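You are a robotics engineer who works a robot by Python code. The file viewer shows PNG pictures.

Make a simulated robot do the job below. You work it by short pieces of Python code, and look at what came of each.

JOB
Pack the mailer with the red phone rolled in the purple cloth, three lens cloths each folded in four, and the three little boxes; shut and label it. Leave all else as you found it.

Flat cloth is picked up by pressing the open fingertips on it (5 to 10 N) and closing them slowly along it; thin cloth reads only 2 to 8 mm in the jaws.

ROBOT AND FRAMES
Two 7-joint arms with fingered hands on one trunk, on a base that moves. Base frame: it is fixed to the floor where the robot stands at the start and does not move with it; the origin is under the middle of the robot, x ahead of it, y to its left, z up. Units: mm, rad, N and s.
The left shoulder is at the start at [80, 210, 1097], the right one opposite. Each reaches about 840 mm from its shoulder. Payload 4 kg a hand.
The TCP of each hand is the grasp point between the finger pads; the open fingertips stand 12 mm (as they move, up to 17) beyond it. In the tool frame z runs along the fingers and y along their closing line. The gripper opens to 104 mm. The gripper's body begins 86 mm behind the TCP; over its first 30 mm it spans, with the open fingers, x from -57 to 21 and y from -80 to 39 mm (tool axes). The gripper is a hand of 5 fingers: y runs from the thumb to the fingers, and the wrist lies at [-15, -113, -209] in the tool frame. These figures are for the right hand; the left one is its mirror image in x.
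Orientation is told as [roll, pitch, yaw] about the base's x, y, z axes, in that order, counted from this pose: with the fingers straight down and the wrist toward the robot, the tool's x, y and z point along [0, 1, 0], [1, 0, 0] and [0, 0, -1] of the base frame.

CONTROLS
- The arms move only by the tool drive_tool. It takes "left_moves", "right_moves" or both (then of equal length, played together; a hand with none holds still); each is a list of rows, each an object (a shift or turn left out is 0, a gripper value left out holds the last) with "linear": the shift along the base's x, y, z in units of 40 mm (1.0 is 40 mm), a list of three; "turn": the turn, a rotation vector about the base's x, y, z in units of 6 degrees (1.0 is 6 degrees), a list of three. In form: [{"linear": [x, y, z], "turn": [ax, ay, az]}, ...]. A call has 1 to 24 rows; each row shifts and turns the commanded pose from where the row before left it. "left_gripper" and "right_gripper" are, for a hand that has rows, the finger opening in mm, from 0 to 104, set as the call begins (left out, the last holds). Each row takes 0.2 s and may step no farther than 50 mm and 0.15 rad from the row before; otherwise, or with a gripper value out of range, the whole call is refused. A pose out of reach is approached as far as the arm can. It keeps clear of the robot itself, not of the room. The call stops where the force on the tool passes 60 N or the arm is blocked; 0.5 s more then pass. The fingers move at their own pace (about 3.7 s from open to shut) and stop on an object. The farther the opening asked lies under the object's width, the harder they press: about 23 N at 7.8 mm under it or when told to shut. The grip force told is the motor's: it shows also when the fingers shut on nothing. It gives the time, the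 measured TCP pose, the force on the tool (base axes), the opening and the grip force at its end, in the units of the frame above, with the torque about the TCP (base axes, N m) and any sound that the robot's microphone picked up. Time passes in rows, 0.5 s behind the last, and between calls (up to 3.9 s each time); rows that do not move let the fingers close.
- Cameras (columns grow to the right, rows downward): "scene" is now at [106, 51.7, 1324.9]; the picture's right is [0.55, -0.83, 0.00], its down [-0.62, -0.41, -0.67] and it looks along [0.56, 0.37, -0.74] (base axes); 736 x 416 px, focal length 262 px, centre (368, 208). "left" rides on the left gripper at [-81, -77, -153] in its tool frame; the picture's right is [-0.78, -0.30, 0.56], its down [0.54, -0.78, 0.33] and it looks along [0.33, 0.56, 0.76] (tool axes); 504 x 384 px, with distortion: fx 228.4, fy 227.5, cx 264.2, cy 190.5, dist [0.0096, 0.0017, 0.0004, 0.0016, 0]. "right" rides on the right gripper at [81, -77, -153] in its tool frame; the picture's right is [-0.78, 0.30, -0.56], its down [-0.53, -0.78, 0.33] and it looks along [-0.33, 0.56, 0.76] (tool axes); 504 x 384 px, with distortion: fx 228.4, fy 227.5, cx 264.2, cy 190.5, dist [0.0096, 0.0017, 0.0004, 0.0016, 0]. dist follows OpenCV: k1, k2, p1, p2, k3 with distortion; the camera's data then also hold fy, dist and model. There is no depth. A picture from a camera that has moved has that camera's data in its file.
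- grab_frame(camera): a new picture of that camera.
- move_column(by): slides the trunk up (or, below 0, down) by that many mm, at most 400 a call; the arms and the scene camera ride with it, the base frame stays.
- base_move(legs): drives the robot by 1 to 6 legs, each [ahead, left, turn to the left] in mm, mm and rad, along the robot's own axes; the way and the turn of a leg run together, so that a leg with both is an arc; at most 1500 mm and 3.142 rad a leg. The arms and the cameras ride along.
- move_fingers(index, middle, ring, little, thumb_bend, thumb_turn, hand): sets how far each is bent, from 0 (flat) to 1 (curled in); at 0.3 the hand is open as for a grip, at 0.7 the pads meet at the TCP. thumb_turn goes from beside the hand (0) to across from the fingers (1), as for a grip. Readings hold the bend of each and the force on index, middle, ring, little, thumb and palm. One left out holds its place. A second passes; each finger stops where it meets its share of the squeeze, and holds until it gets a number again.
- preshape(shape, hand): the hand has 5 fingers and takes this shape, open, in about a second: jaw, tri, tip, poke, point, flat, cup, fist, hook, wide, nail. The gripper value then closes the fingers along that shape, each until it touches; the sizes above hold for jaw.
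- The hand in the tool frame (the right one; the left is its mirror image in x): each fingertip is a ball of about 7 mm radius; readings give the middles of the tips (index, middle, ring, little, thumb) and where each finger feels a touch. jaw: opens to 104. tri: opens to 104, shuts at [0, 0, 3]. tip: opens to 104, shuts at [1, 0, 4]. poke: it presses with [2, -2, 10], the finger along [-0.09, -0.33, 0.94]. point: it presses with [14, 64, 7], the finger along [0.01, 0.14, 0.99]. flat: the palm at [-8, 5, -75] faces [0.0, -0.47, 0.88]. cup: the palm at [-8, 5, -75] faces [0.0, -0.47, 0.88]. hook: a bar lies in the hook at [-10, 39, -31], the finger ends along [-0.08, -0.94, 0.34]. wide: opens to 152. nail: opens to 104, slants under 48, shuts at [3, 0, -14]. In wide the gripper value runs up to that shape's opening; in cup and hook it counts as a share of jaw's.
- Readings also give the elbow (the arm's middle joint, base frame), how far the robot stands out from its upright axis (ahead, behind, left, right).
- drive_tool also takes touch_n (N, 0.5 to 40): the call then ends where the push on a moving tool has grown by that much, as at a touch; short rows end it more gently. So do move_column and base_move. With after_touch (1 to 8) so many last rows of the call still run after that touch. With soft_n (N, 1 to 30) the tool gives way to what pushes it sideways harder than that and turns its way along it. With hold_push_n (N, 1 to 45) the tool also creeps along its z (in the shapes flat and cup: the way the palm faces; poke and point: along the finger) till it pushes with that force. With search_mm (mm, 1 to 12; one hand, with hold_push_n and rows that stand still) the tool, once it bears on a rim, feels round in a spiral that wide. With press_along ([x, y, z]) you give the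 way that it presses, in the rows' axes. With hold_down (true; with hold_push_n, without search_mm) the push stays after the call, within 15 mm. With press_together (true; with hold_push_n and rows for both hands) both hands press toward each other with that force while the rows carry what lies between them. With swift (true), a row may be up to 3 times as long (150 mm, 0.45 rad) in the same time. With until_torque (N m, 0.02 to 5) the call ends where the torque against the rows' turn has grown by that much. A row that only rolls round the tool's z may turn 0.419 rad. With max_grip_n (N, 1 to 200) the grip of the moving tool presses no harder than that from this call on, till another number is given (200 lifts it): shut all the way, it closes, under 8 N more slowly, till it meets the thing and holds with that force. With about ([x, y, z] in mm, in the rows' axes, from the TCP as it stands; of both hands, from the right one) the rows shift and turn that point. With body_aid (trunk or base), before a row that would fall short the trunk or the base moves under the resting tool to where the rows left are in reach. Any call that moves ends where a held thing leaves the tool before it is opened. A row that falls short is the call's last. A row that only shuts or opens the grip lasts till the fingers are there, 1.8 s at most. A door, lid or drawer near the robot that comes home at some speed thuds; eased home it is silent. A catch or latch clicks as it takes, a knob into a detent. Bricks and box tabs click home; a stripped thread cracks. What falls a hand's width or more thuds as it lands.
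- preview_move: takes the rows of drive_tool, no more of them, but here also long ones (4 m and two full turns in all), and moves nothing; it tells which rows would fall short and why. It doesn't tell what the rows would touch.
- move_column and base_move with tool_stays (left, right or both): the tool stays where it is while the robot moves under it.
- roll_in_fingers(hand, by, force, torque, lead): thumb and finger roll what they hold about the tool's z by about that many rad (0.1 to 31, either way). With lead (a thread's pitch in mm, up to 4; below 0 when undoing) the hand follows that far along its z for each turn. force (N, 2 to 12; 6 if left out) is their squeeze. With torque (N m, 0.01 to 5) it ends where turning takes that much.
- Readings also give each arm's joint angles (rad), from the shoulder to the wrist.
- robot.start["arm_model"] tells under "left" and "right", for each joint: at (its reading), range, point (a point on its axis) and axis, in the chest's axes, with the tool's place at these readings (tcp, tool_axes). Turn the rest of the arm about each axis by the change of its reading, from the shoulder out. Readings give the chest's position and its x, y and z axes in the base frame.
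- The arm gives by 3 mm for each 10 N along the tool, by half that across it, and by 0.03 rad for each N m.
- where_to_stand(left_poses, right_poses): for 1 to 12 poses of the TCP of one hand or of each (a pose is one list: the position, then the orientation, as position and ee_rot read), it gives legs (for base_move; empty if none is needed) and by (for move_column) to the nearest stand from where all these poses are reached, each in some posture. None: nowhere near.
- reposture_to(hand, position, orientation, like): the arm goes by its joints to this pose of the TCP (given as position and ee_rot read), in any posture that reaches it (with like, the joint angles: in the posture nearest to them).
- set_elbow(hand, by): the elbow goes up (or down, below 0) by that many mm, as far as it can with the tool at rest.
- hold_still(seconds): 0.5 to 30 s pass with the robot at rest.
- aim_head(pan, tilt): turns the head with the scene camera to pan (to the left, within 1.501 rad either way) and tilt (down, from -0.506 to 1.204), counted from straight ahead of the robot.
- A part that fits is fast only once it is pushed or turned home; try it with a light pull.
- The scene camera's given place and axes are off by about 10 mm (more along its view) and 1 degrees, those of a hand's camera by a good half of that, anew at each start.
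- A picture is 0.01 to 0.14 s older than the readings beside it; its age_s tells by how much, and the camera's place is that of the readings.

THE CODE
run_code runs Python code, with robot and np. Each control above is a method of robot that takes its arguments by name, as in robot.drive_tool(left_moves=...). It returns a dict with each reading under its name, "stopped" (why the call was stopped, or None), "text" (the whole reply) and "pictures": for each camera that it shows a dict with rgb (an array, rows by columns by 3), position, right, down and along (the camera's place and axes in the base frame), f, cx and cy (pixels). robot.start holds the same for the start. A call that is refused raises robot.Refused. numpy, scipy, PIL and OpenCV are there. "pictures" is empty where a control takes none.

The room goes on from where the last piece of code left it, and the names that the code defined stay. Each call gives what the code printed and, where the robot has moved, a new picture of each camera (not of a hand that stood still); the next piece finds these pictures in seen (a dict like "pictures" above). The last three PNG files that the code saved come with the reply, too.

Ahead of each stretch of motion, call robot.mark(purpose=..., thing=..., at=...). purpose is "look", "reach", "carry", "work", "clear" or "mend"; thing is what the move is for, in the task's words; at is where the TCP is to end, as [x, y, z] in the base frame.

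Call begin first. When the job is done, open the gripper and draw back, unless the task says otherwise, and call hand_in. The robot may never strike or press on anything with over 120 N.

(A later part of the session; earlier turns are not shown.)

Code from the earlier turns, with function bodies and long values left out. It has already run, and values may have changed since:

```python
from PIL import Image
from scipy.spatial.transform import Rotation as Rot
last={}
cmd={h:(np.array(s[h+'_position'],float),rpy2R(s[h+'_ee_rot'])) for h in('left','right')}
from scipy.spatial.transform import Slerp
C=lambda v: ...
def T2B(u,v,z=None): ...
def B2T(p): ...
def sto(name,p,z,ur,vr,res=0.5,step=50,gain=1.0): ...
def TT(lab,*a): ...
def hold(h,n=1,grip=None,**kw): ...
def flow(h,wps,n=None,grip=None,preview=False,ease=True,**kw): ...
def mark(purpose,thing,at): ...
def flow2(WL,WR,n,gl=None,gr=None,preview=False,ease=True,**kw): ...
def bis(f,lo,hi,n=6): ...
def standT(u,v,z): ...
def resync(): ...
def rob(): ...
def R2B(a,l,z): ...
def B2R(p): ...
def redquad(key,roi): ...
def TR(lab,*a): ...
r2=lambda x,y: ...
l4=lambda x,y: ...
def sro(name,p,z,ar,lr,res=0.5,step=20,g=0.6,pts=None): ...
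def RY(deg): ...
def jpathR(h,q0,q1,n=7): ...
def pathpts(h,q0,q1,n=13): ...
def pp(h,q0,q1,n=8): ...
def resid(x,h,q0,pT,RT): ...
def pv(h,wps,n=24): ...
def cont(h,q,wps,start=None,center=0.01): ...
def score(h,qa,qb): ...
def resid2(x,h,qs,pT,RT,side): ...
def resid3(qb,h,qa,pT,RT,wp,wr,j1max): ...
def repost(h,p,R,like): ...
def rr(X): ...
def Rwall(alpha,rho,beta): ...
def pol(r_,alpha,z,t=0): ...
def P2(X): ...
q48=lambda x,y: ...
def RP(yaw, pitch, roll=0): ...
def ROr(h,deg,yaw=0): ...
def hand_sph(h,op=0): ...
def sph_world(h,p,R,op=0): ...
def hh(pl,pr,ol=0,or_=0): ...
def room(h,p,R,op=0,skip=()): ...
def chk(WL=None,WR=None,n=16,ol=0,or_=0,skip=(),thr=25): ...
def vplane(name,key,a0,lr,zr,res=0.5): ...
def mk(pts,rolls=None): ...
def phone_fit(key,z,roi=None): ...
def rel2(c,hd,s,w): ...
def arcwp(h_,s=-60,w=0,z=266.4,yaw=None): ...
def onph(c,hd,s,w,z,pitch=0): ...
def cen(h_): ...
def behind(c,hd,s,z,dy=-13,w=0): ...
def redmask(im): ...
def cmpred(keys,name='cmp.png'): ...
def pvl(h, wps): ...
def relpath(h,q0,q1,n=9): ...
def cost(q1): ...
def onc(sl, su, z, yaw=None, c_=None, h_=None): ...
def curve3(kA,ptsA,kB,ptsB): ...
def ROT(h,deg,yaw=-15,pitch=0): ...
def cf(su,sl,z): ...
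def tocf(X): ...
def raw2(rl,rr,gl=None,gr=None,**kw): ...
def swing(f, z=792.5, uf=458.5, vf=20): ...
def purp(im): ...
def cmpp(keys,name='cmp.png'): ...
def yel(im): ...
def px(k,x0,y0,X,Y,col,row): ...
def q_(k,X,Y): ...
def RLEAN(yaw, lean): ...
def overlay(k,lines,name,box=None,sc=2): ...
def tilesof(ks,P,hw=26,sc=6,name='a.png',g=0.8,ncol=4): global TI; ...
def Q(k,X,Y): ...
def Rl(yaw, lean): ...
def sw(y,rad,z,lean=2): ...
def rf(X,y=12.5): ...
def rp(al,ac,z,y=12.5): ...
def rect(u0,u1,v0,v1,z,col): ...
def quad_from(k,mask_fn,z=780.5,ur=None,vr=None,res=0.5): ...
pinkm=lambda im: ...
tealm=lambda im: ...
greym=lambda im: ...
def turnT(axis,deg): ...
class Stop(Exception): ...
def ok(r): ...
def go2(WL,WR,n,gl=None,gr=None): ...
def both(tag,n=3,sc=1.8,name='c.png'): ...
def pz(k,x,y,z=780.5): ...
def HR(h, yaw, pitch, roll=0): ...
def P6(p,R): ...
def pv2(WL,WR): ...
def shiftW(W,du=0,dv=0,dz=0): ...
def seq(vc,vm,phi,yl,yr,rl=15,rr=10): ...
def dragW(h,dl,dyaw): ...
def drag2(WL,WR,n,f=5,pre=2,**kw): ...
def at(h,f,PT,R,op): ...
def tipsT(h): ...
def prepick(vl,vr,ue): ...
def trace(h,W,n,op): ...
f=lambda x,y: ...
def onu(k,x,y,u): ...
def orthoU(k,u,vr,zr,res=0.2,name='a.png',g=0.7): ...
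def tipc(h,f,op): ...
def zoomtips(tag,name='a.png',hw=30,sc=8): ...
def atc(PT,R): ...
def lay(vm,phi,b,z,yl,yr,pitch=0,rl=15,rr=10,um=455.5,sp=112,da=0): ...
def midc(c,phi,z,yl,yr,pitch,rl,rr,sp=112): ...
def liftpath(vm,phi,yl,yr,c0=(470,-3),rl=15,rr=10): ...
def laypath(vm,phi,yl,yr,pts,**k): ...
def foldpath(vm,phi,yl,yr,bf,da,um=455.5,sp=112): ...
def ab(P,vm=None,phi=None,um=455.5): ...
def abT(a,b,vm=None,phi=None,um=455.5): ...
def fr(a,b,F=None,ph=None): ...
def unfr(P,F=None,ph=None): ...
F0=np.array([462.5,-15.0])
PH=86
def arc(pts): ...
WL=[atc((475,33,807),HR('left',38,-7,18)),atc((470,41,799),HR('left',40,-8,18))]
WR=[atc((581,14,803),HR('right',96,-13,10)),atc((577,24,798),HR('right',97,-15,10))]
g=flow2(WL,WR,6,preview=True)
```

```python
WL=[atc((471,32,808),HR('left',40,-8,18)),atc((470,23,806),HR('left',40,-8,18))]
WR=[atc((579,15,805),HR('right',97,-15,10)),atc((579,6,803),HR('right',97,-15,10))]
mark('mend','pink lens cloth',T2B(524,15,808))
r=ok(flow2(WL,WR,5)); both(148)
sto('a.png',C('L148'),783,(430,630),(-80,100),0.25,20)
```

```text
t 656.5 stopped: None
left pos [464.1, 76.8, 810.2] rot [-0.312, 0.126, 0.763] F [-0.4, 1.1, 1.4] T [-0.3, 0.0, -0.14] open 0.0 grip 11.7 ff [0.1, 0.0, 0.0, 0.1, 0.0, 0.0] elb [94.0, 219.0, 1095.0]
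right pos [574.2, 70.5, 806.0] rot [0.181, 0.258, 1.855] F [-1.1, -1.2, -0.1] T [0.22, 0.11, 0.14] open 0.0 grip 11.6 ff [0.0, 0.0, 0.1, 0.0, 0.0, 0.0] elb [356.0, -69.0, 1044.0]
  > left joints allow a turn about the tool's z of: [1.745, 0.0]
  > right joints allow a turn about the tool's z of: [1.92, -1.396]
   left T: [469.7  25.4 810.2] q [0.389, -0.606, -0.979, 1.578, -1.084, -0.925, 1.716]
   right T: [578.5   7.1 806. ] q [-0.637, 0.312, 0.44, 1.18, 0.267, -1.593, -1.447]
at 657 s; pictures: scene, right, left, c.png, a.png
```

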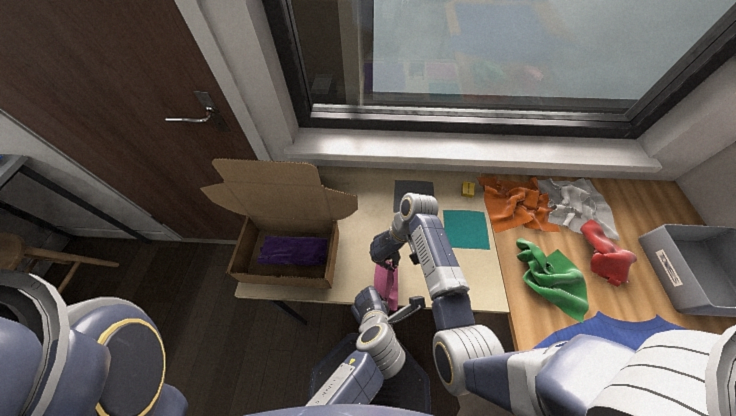

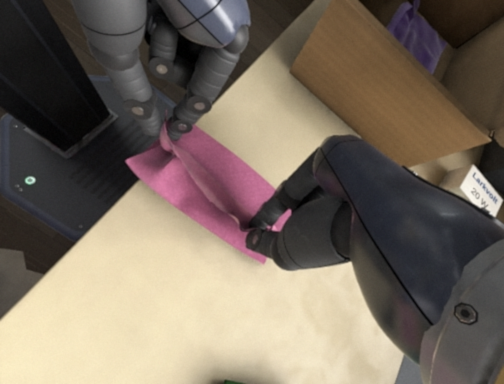

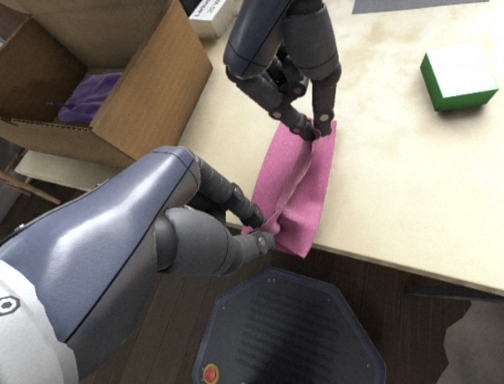

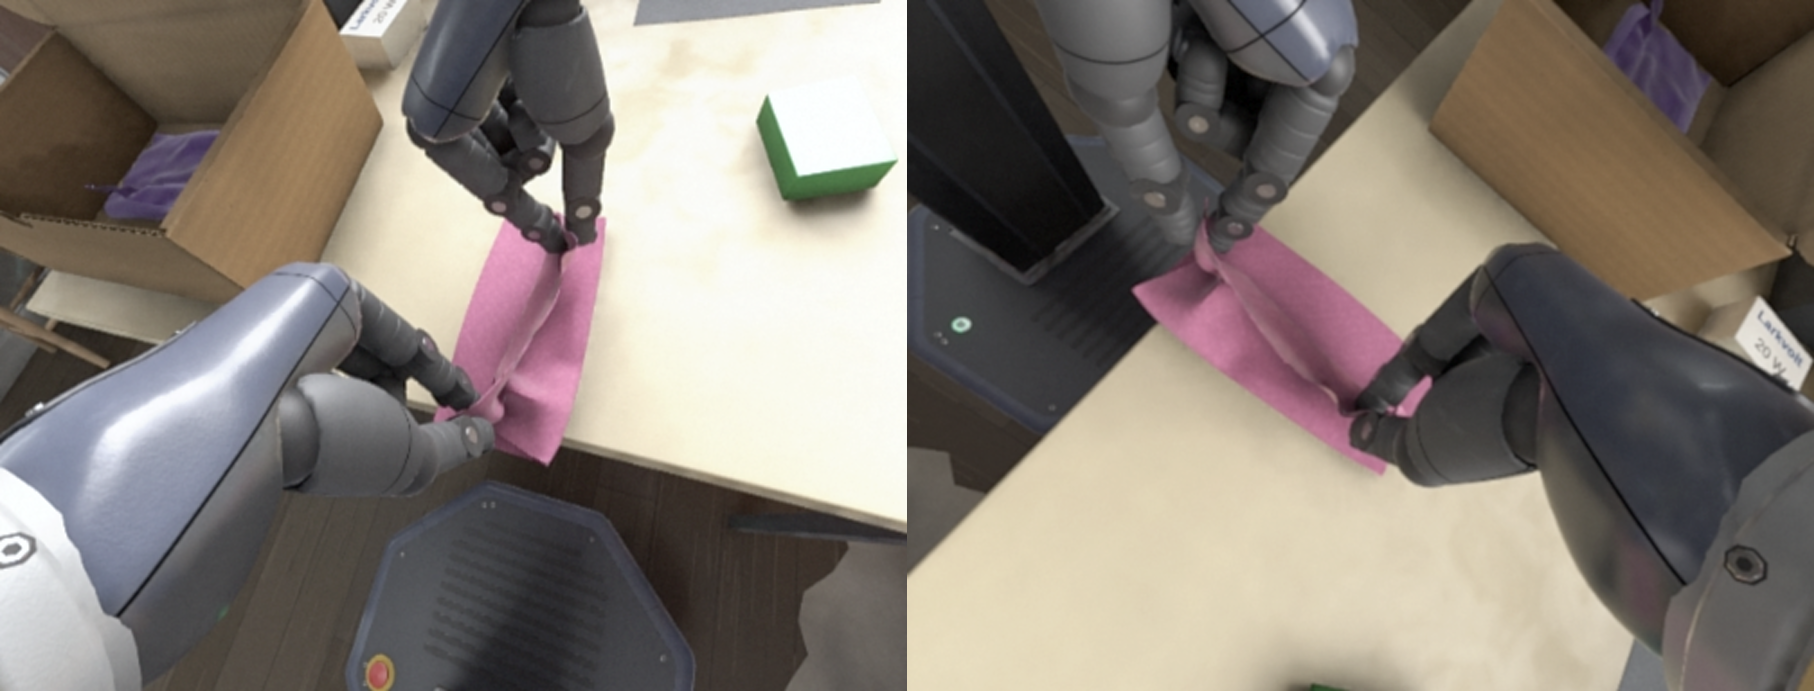

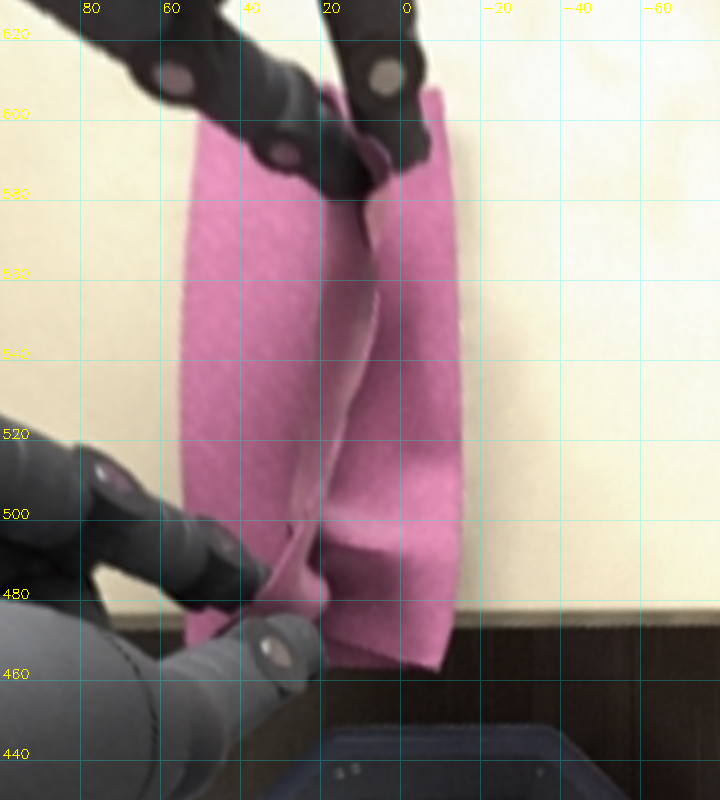

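```python
mark('clear','pink lens cloth',cmd['left'][0]+T2B(0,25,10))
r=ok(flow('left',[(cmd['left'][0]+T2B(0,4,0),cmd['left'][1]),(cmd['left'][0]+T2B(-2,26,2),cmd['left'][1])],5,grip=26))
both(149)
sto('a.png',C('L149'),783,(430,630),(-80,100),0.25,20)
```

```text
t 657.9 stopped: None
left pos [458.9, 102.8, 811.8] rot [-0.314, 0.128, 0.761] F [0.2, -1.4, 0.0] T [0.17, 0.03, 0.08] open 28.8 grip 0.1 ff [0.1, 0.0, 0.1, 0.1, 0.1, 0.1] elb [81.0, 228.0, 1101.0]
  > left joints allow a turn about the tool's z of: [1.745, -0.175]
   T: [467.4  51.8 811.8] q [0.304, -0.634, -0.848, 1.648, -1.038, -0.876, 1.662]
at 658 s; pictures: scene, left, c.png, a.png
```

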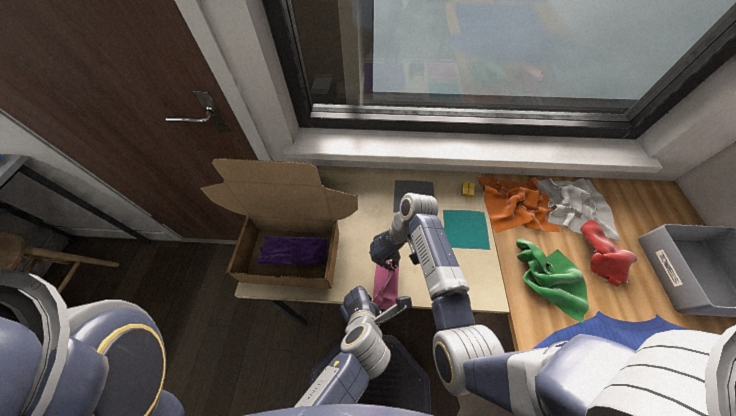

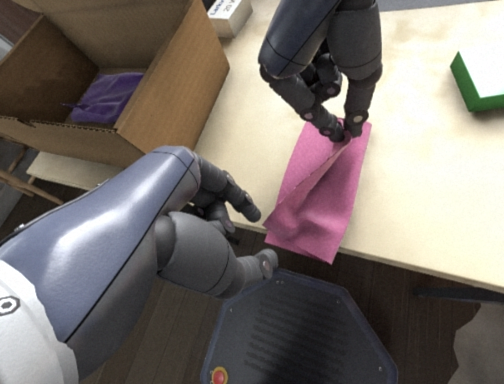

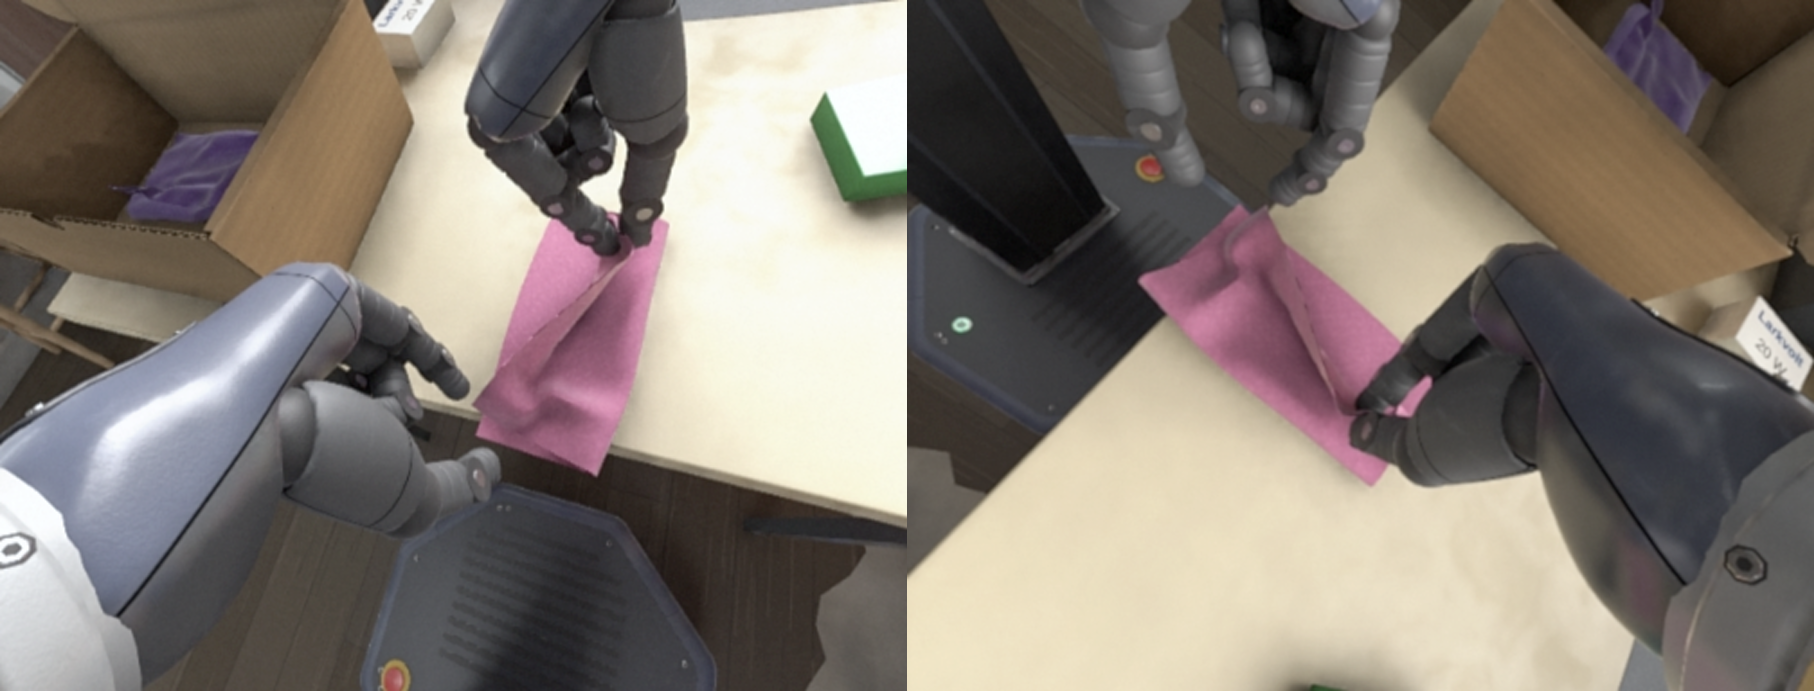

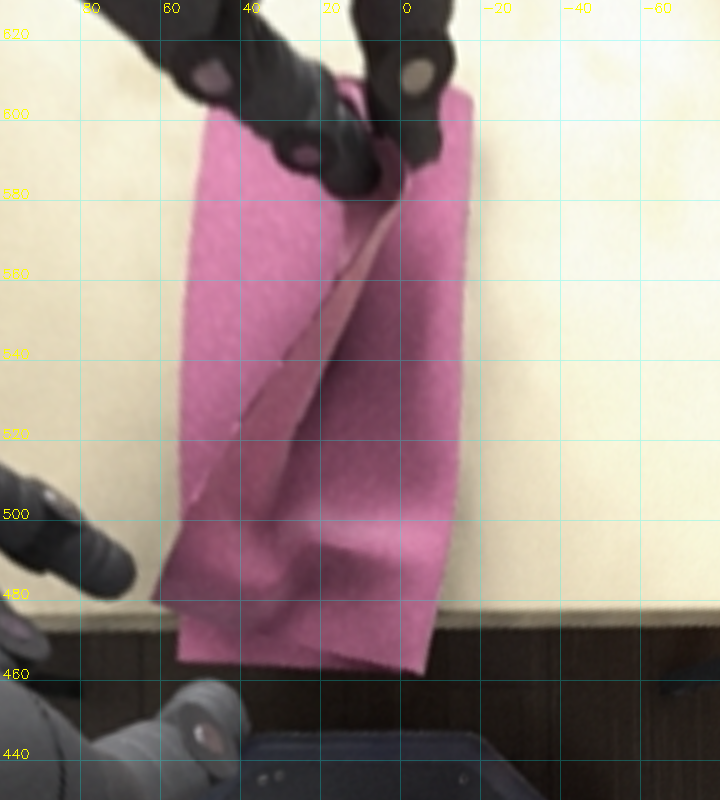

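```python
p,R=cmd['right']
W=[(p+T2B(0,5,0),R),(p+T2B(2,38,-3),R),(p+T2B(6,55,14),R)]
chk(None,W,8,26,26); g=flow('right',W,8,preview=True)
if g:
    mark('clear','pink lens cloth',W[-1][0])
    r=ok(flow('right',W,8,grip=18)); both(150)
    sto('a.png',C('L150'),783,(430,630),(-80,100),0.25,20)
```

```text
hand-hand min (34, 25, 25) row 2 | tcp dist [120, 116, 114, 116, 119]
   left {'table': ((14, 1), 0)}
   right {'table': ((6, 1), 4)}
8 rows, max step 10 mm 0.000 rad: every row is in reach
t 659.9 stopped: None
right pos [573.8, 126.2, 820.0] rot [0.181, 0.26, 1.855] F [-1.9, -0.5, 0.7] T [-0.11, -0.27, 0.16] open 18.8 grip 0.0 ff [0.0, 0.0, 0.0, 0.1, 0.1, 0.0] elb [368.0, -44.0, 1052.0]
  > right joints allow a turn about the tool's z of: [1.92, -1.047]
   T: [584.2  62.5 820. ] q [-0.735, 0.407, 0.436, 1.11, 0.241, -1.567, -1.337]
at 660 s; pictures: scene, right, c.png, a.png
```

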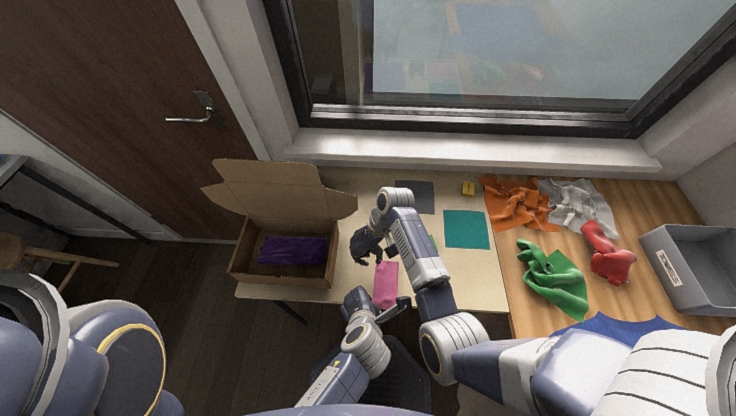

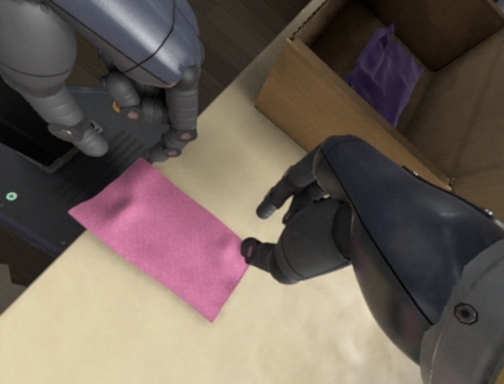

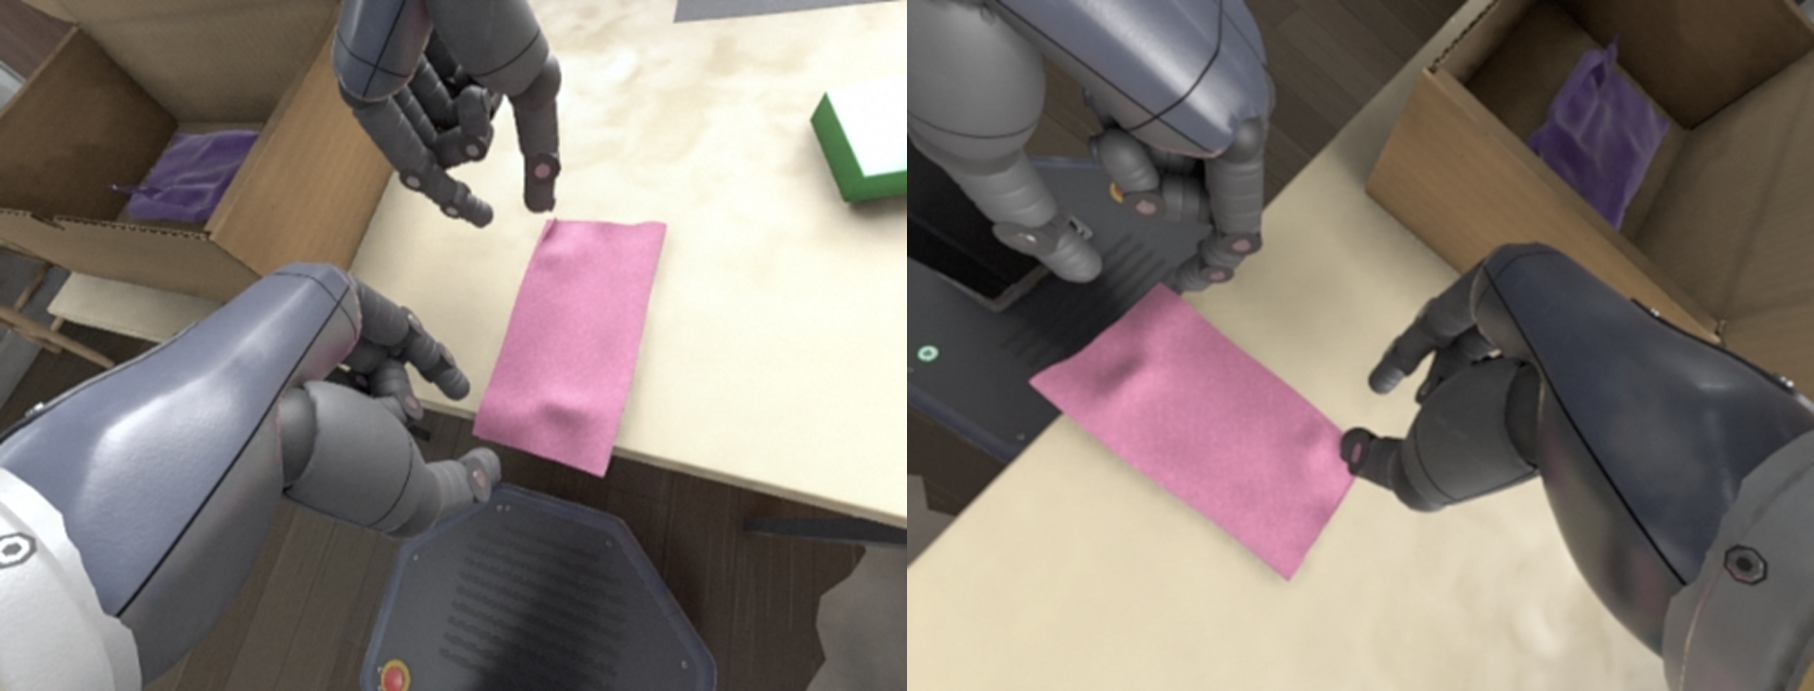

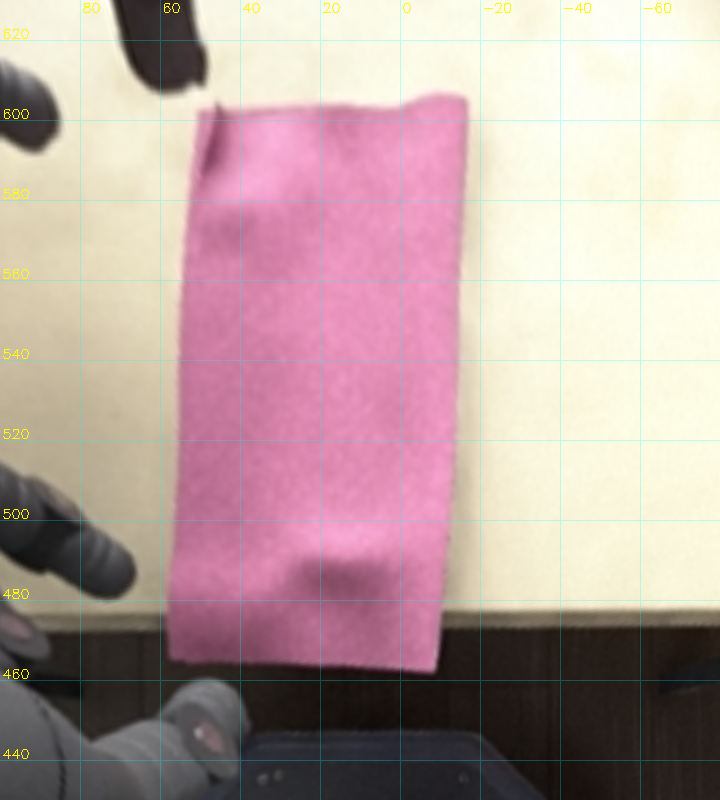

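```python
op=40
for yw in (-3,-12,-20):
    Rp=HR('left',yw,36)
    sl=Slerp([0,1],Rot.from_matrix([cmd['left'][1],Rp]))
    WL=[at('left','thumb',(440,32,806),sl(0.35).as_matrix(),op),at('left','thumb',(440,26,788),sl(0.85).as_matrix(),op),at('left','thumb',(447,25,760),Rp,op)]
    WR=[(T2B(585,40,850),HR('right',92,-8,8)),(T2B(570,-70,865),HR('right',85,0,0))]
    chk(WL,WR,14,op,18); flow2(WL,WR,14,preview=True)
    W2=WL+[at('left','thumb',(470,24,760),Rp,op),atc((470,24,788),Rp),atc((510,24,860),HR('left',yw,15)),atc((540,60,935),HR('left',-20,0)),atc((590,290,1025),HR('left',-70,0)),atc((600,290,935),HR('left',-90,0)),atc((600,350,850),HR('left',-90,0)),atc((600,300,815),HR('left',-90,0))]
    print(yw,pvl('left',W2))
```

```text
hand-hand min (43, 25, 25) row 0 | tcp dist [119, 122, 126, 128, 131, 137, 149, 164]
   left {'table': ((4, 0), 14)}
   right {'table': ((23, 1), 0)}
max step 16 mm 0.080 rad: every row is in reach
-3 every row is in reach
hand-hand min (43, 25, 25) row 0 | tcp dist [119, 122, 126, 127, 130, 136, 148, 162]
   left {'table': ((4, 0), 14)}
   right {'table': ((23, 1), 0)}
max step 16 mm 0.088 rad: every row is in reach
-12 every row is in reach
hand-hand min (43, 25, 25) row 0 | tcp dist [119, 121, 125, 127, 130, 135, 147, 161]
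   left {'table': ((4, 0), 14)}
   right {'table': ((23, 1), 0)}
max step 16 mm 0.095 rad: every row is in reach
-20 every row is in reach
at 660 s; pictures: scene
```

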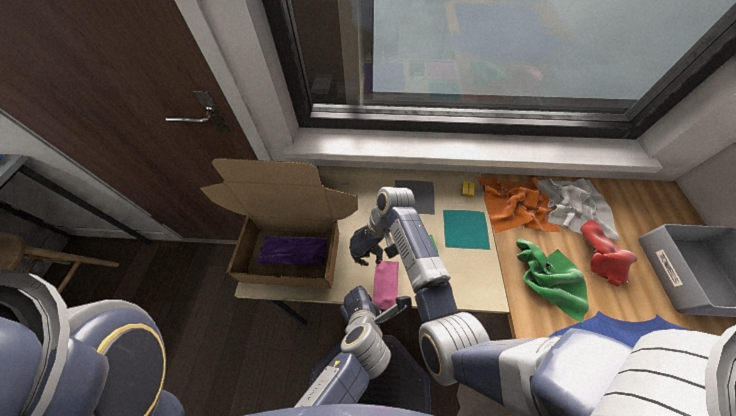

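```python
Rp=HR('left',-3,36); op=42
sl=Slerp([0,1],Rot.from_matrix([cmd['left'][1],Rp]))
WL=[at('left','thumb',(442,32,806),sl(0.35).as_matrix(),op),at('left','thumb',(441,26,788),sl(0.85).as_matrix(),op),at('left','thumb',(447,25,764),Rp,op)]
WR=[(T2B(585,40,850),HR('right',92,-8,8)),(T2B(570,-70,865),HR('right',85,0,0))]
mark('reach','pink lens cloth',WL[-1][0])
r=go2(WL,WR,12,gl=op)
print(tipsT('left')); both(151); zoomtips(151,hw=45,sc=5)
```

```text
t 662.8 stopped: None
left pos [462.0, 76.8, 784.3] rot [0.002, -0.635, 0.054] F [-1.1, -1.5, -0.1] T [0.3, -0.32, 0.22] open 42.9 grip 0.1 ff [0.0, 0.1, 0.1, 0.0, 0.1, 0.0] elb [138.0, 300.0, 1060.0]
right pos [572.7, -7.4, 864.5] rot [0.0, 0.002, 1.595] F [0.2, 0.4, 2.6] T [-0.23, 0.09, 0.04] open 18.8 grip 0.0 ff [0.1, 0.0, 0.0, 0.0, 0.1, 0.1] elb [291.0, -123.0, 1035.0]
  > left joints allow a turn about the tool's z of: [2.094, -0.873]
  > right joints allow a turn about the tool's z of: [2.967, -0.698]
   left T: [467.6  25.6 784.3] q [-0.051, -0.377, -0.983, 1.065, -1.969, -1.107, 2.194]
   right T: [568.4 -70.2 864.5] q [-0.548, 0.019, 0.651, 1.621, 0.634, -1.63, -1.545]
(array([492.4,  25.1, 797.4]), array([446.1,  27. , 765. ]))
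at 663 s; pictures: scene, right, left, c.png, a.png
```

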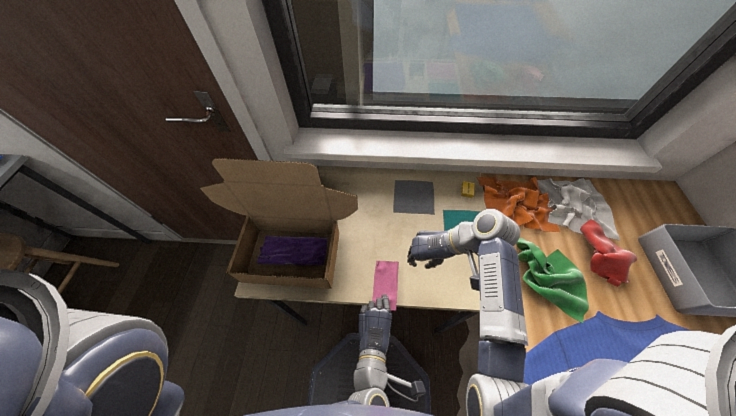

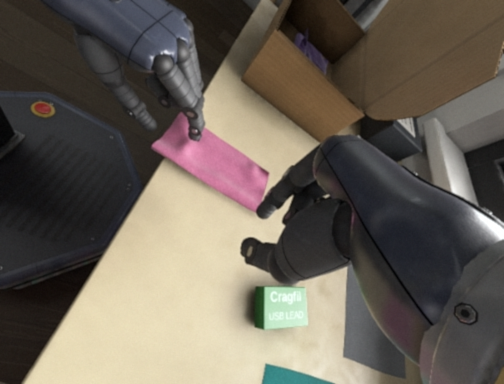

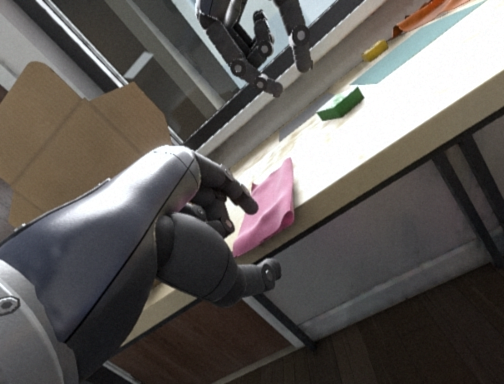

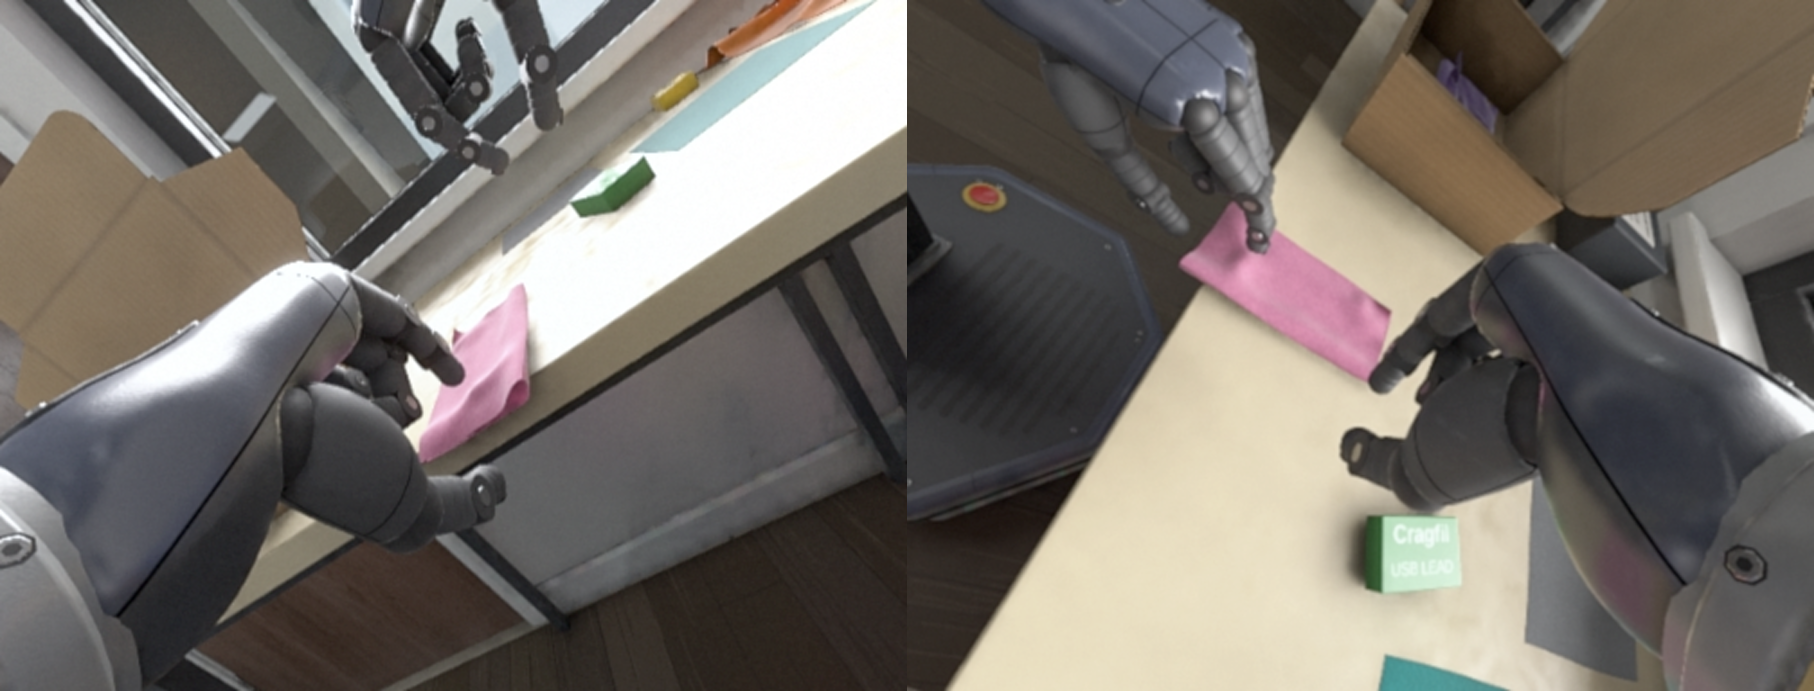

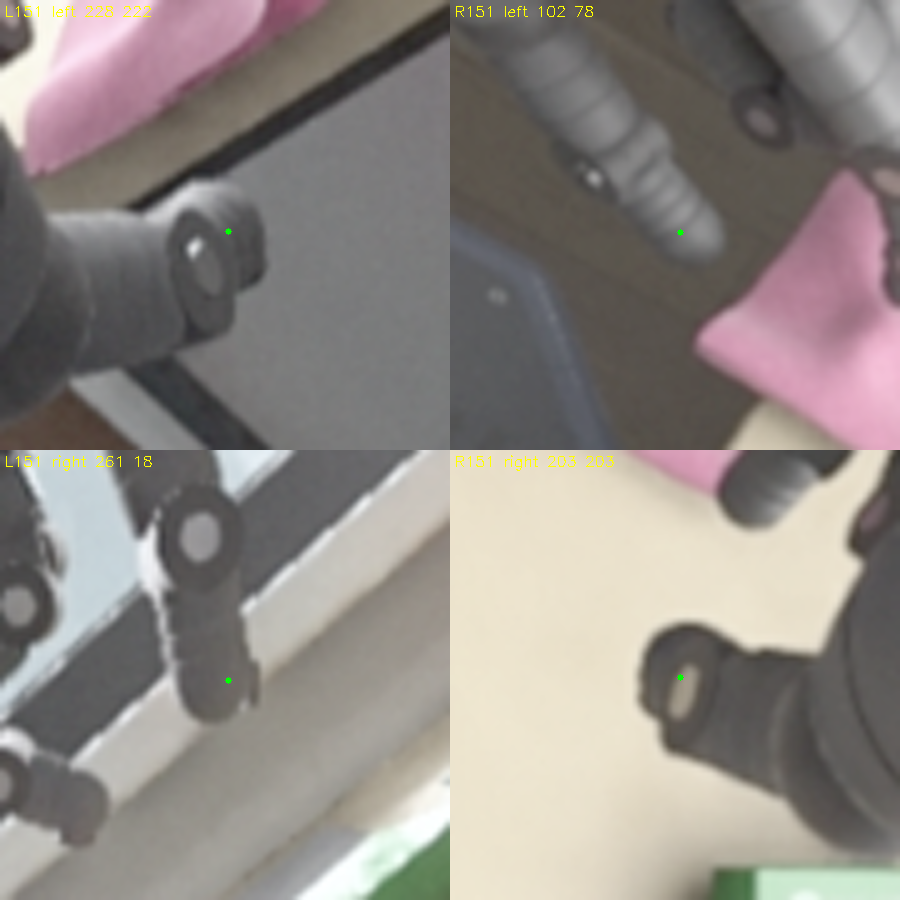

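```python
TT('open corner',('L151',*f(423,461)),('R151',*f(1232-907,201)))
Image.fromarray(orthoU('L151',468,(-30,80),(755,805),res=0.1,name=None)).save('a.png')
sto('b.png',C('R151'),777,(440,540),(-30,80),0.15,10)
sto('c.png',C('L150'),777,(440,540),(-30,80),0.15,10)
print(B2T(C('L151')['position']),B2T(C('R151')['position']),B2T(C('L150')['position']))
```

```text
open corner [467.9  57.4 779.5] [0.3, 0.3]
[310.9 -49.3 861.5] [ 487.8 -140.2 1015.4] [443.5  -6.3 990.2]
at 663 s; pictures: a.png, b.png, c.png
```

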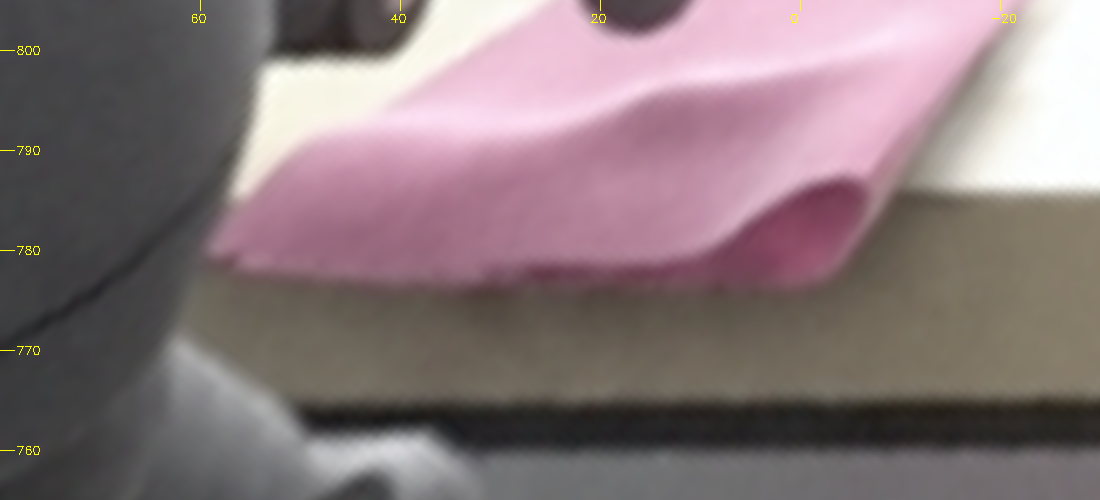

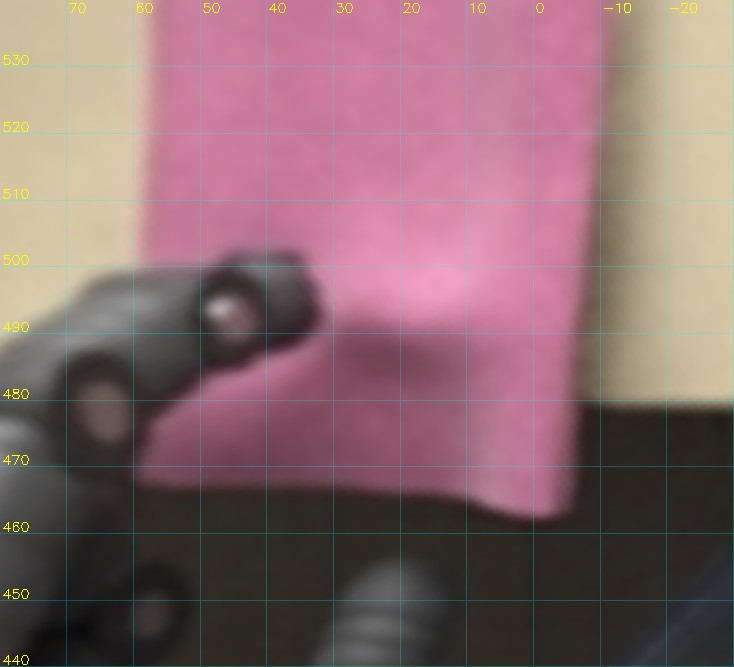

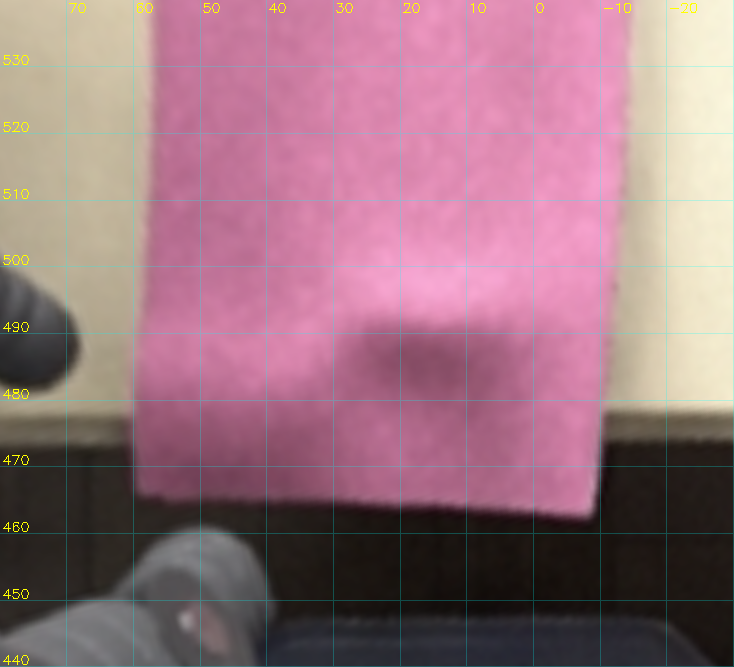

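```python
Rq=HR('left',-3,44)
W1=[at('left','thumb',(460,24,764),HR('left',-3,40),42),at('left','thumb',(471,23,766),Rq,42),at('left','thumb',(471,23,776),Rq,42)]
W2=[at('left','thumb',(471.3,23,780),Rq,0)]
print(pvl('left',W1+W2))
mark('work','pink lens cloth',W2[-1][0])
r=ok(flow('left',W1,6)); print(tipsT('left'))
r=ok(flow('left',W2,8,grip=0,ease=False,max_grip_n=12)); print(tipsT('left'))
both(152); zoomtips(152)
```

```text
every row is in reach
t 664.3 stopped: None
left pos [483.2, 78.3, 798.7] rot [0.007, -0.771, 0.058] F [1.1, -1.7, -0.7] T [0.08, -0.19, 0.25] open 43.2 grip 0.1 ff [0.0, 0.0, 0.0, 0.0, 0.2, 0.0] elb [160.0, 299.0, 1051.0]
  > left joints allow a turn about the tool's z of: [1.92, -0.873]
   T: [488.9  24.8 798.7] q [-0.017, -0.3, -1.075, 0.976, -2.011, -1.234, 2.269]
(array([511.6,  24.5, 815.1]), array([470.1,  25.9, 776.7]))
t 666.4 stopped: None
left pos [468.6, 76.3, 788.8] rot [0.007, -0.771, 0.059] F [-0.6, -1.5, 0.0] T [0.21, -0.25, 0.29] open 14.8 grip 4.3 ff [0.0, 0.1, 0.0, 0.0, 0.0, 0.1] elb [162.0, 296.0, 1051.0]
  > left joints allow a turn about the tool's z of: [1.92, -0.873]
   T: [474.1  24.4 788.8] q [0.028, -0.297, -1.155, 0.908, -2.004, -1.286, 2.306]
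(array([480.8,  23. , 789.9]), array([458. ,  25.8, 768.9]))
at 667 s; pictures: scene, left, c.png, a.png
```

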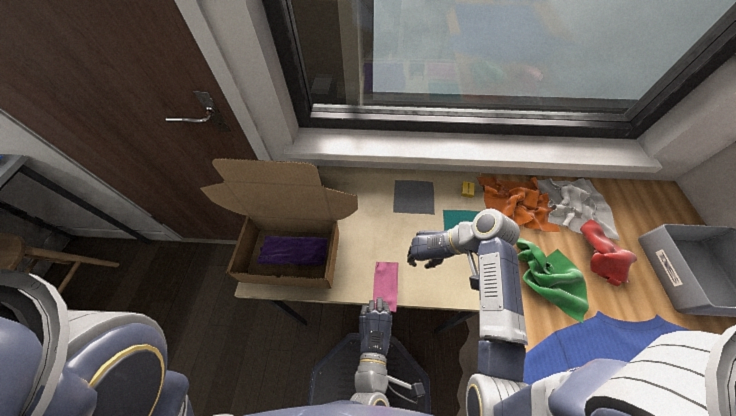

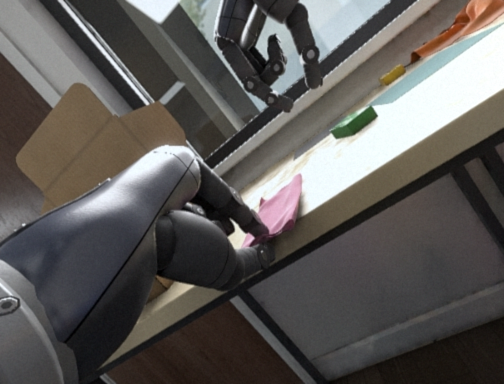

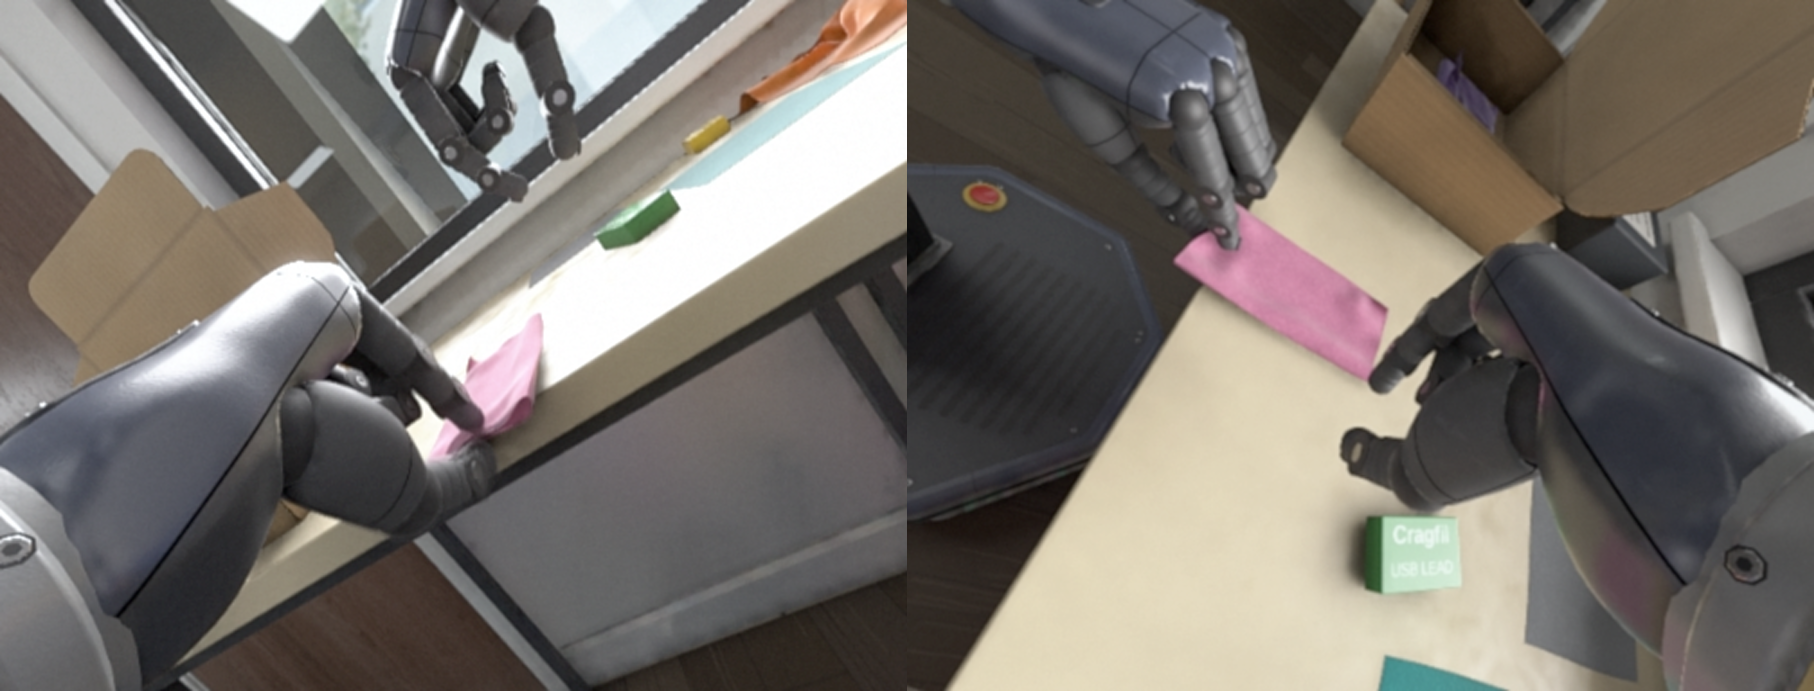

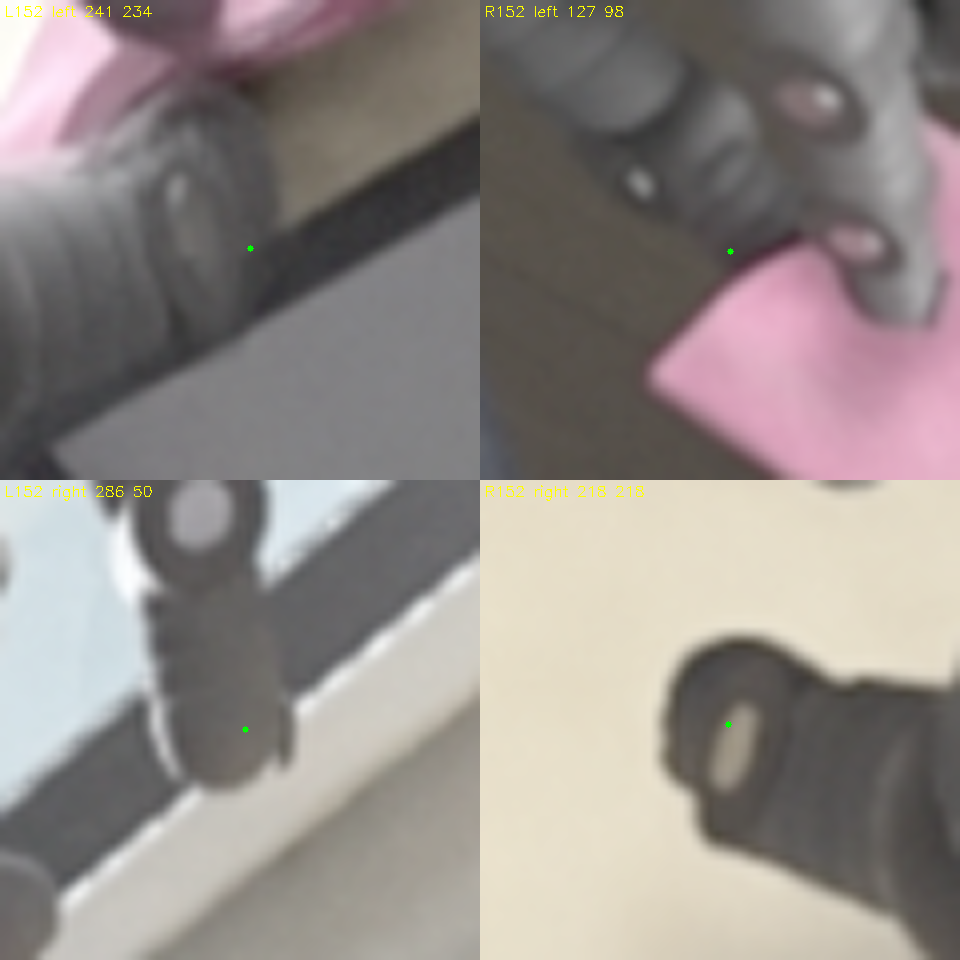

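```python
r=hold('left',1); print(tipsT('left'),last['left_fingertips'])
both(153); zoomtips(153)
```

```text
t 668.3 stopped: None
left pos [468.5, 76.3, 788.8] rot [0.007, -0.771, 0.058] F [-1.3, -0.3, -0.1] T [0.14, -0.3, 0.12] open 0.0 grip 5.1 ff [0.0, 0.0, 0.0, 0.1, 0.6, 0.0] elb [162.0, 296.0, 1051.0]
  > left joints allow a turn about the tool's z of: [1.92, -0.873]
(array([480.3,  22. , 790.3]), array([470.7,  24.9, 778.9])) [[-2.1, 5.6, 3.4], [8.5, -4.2, -52.2], [25.4, -5.9, -59.7], [35.6, -7.5, -65.2], [0.3, -9.3, 4.8]]
at 668 s; pictures: scene, c.png, a.png
```

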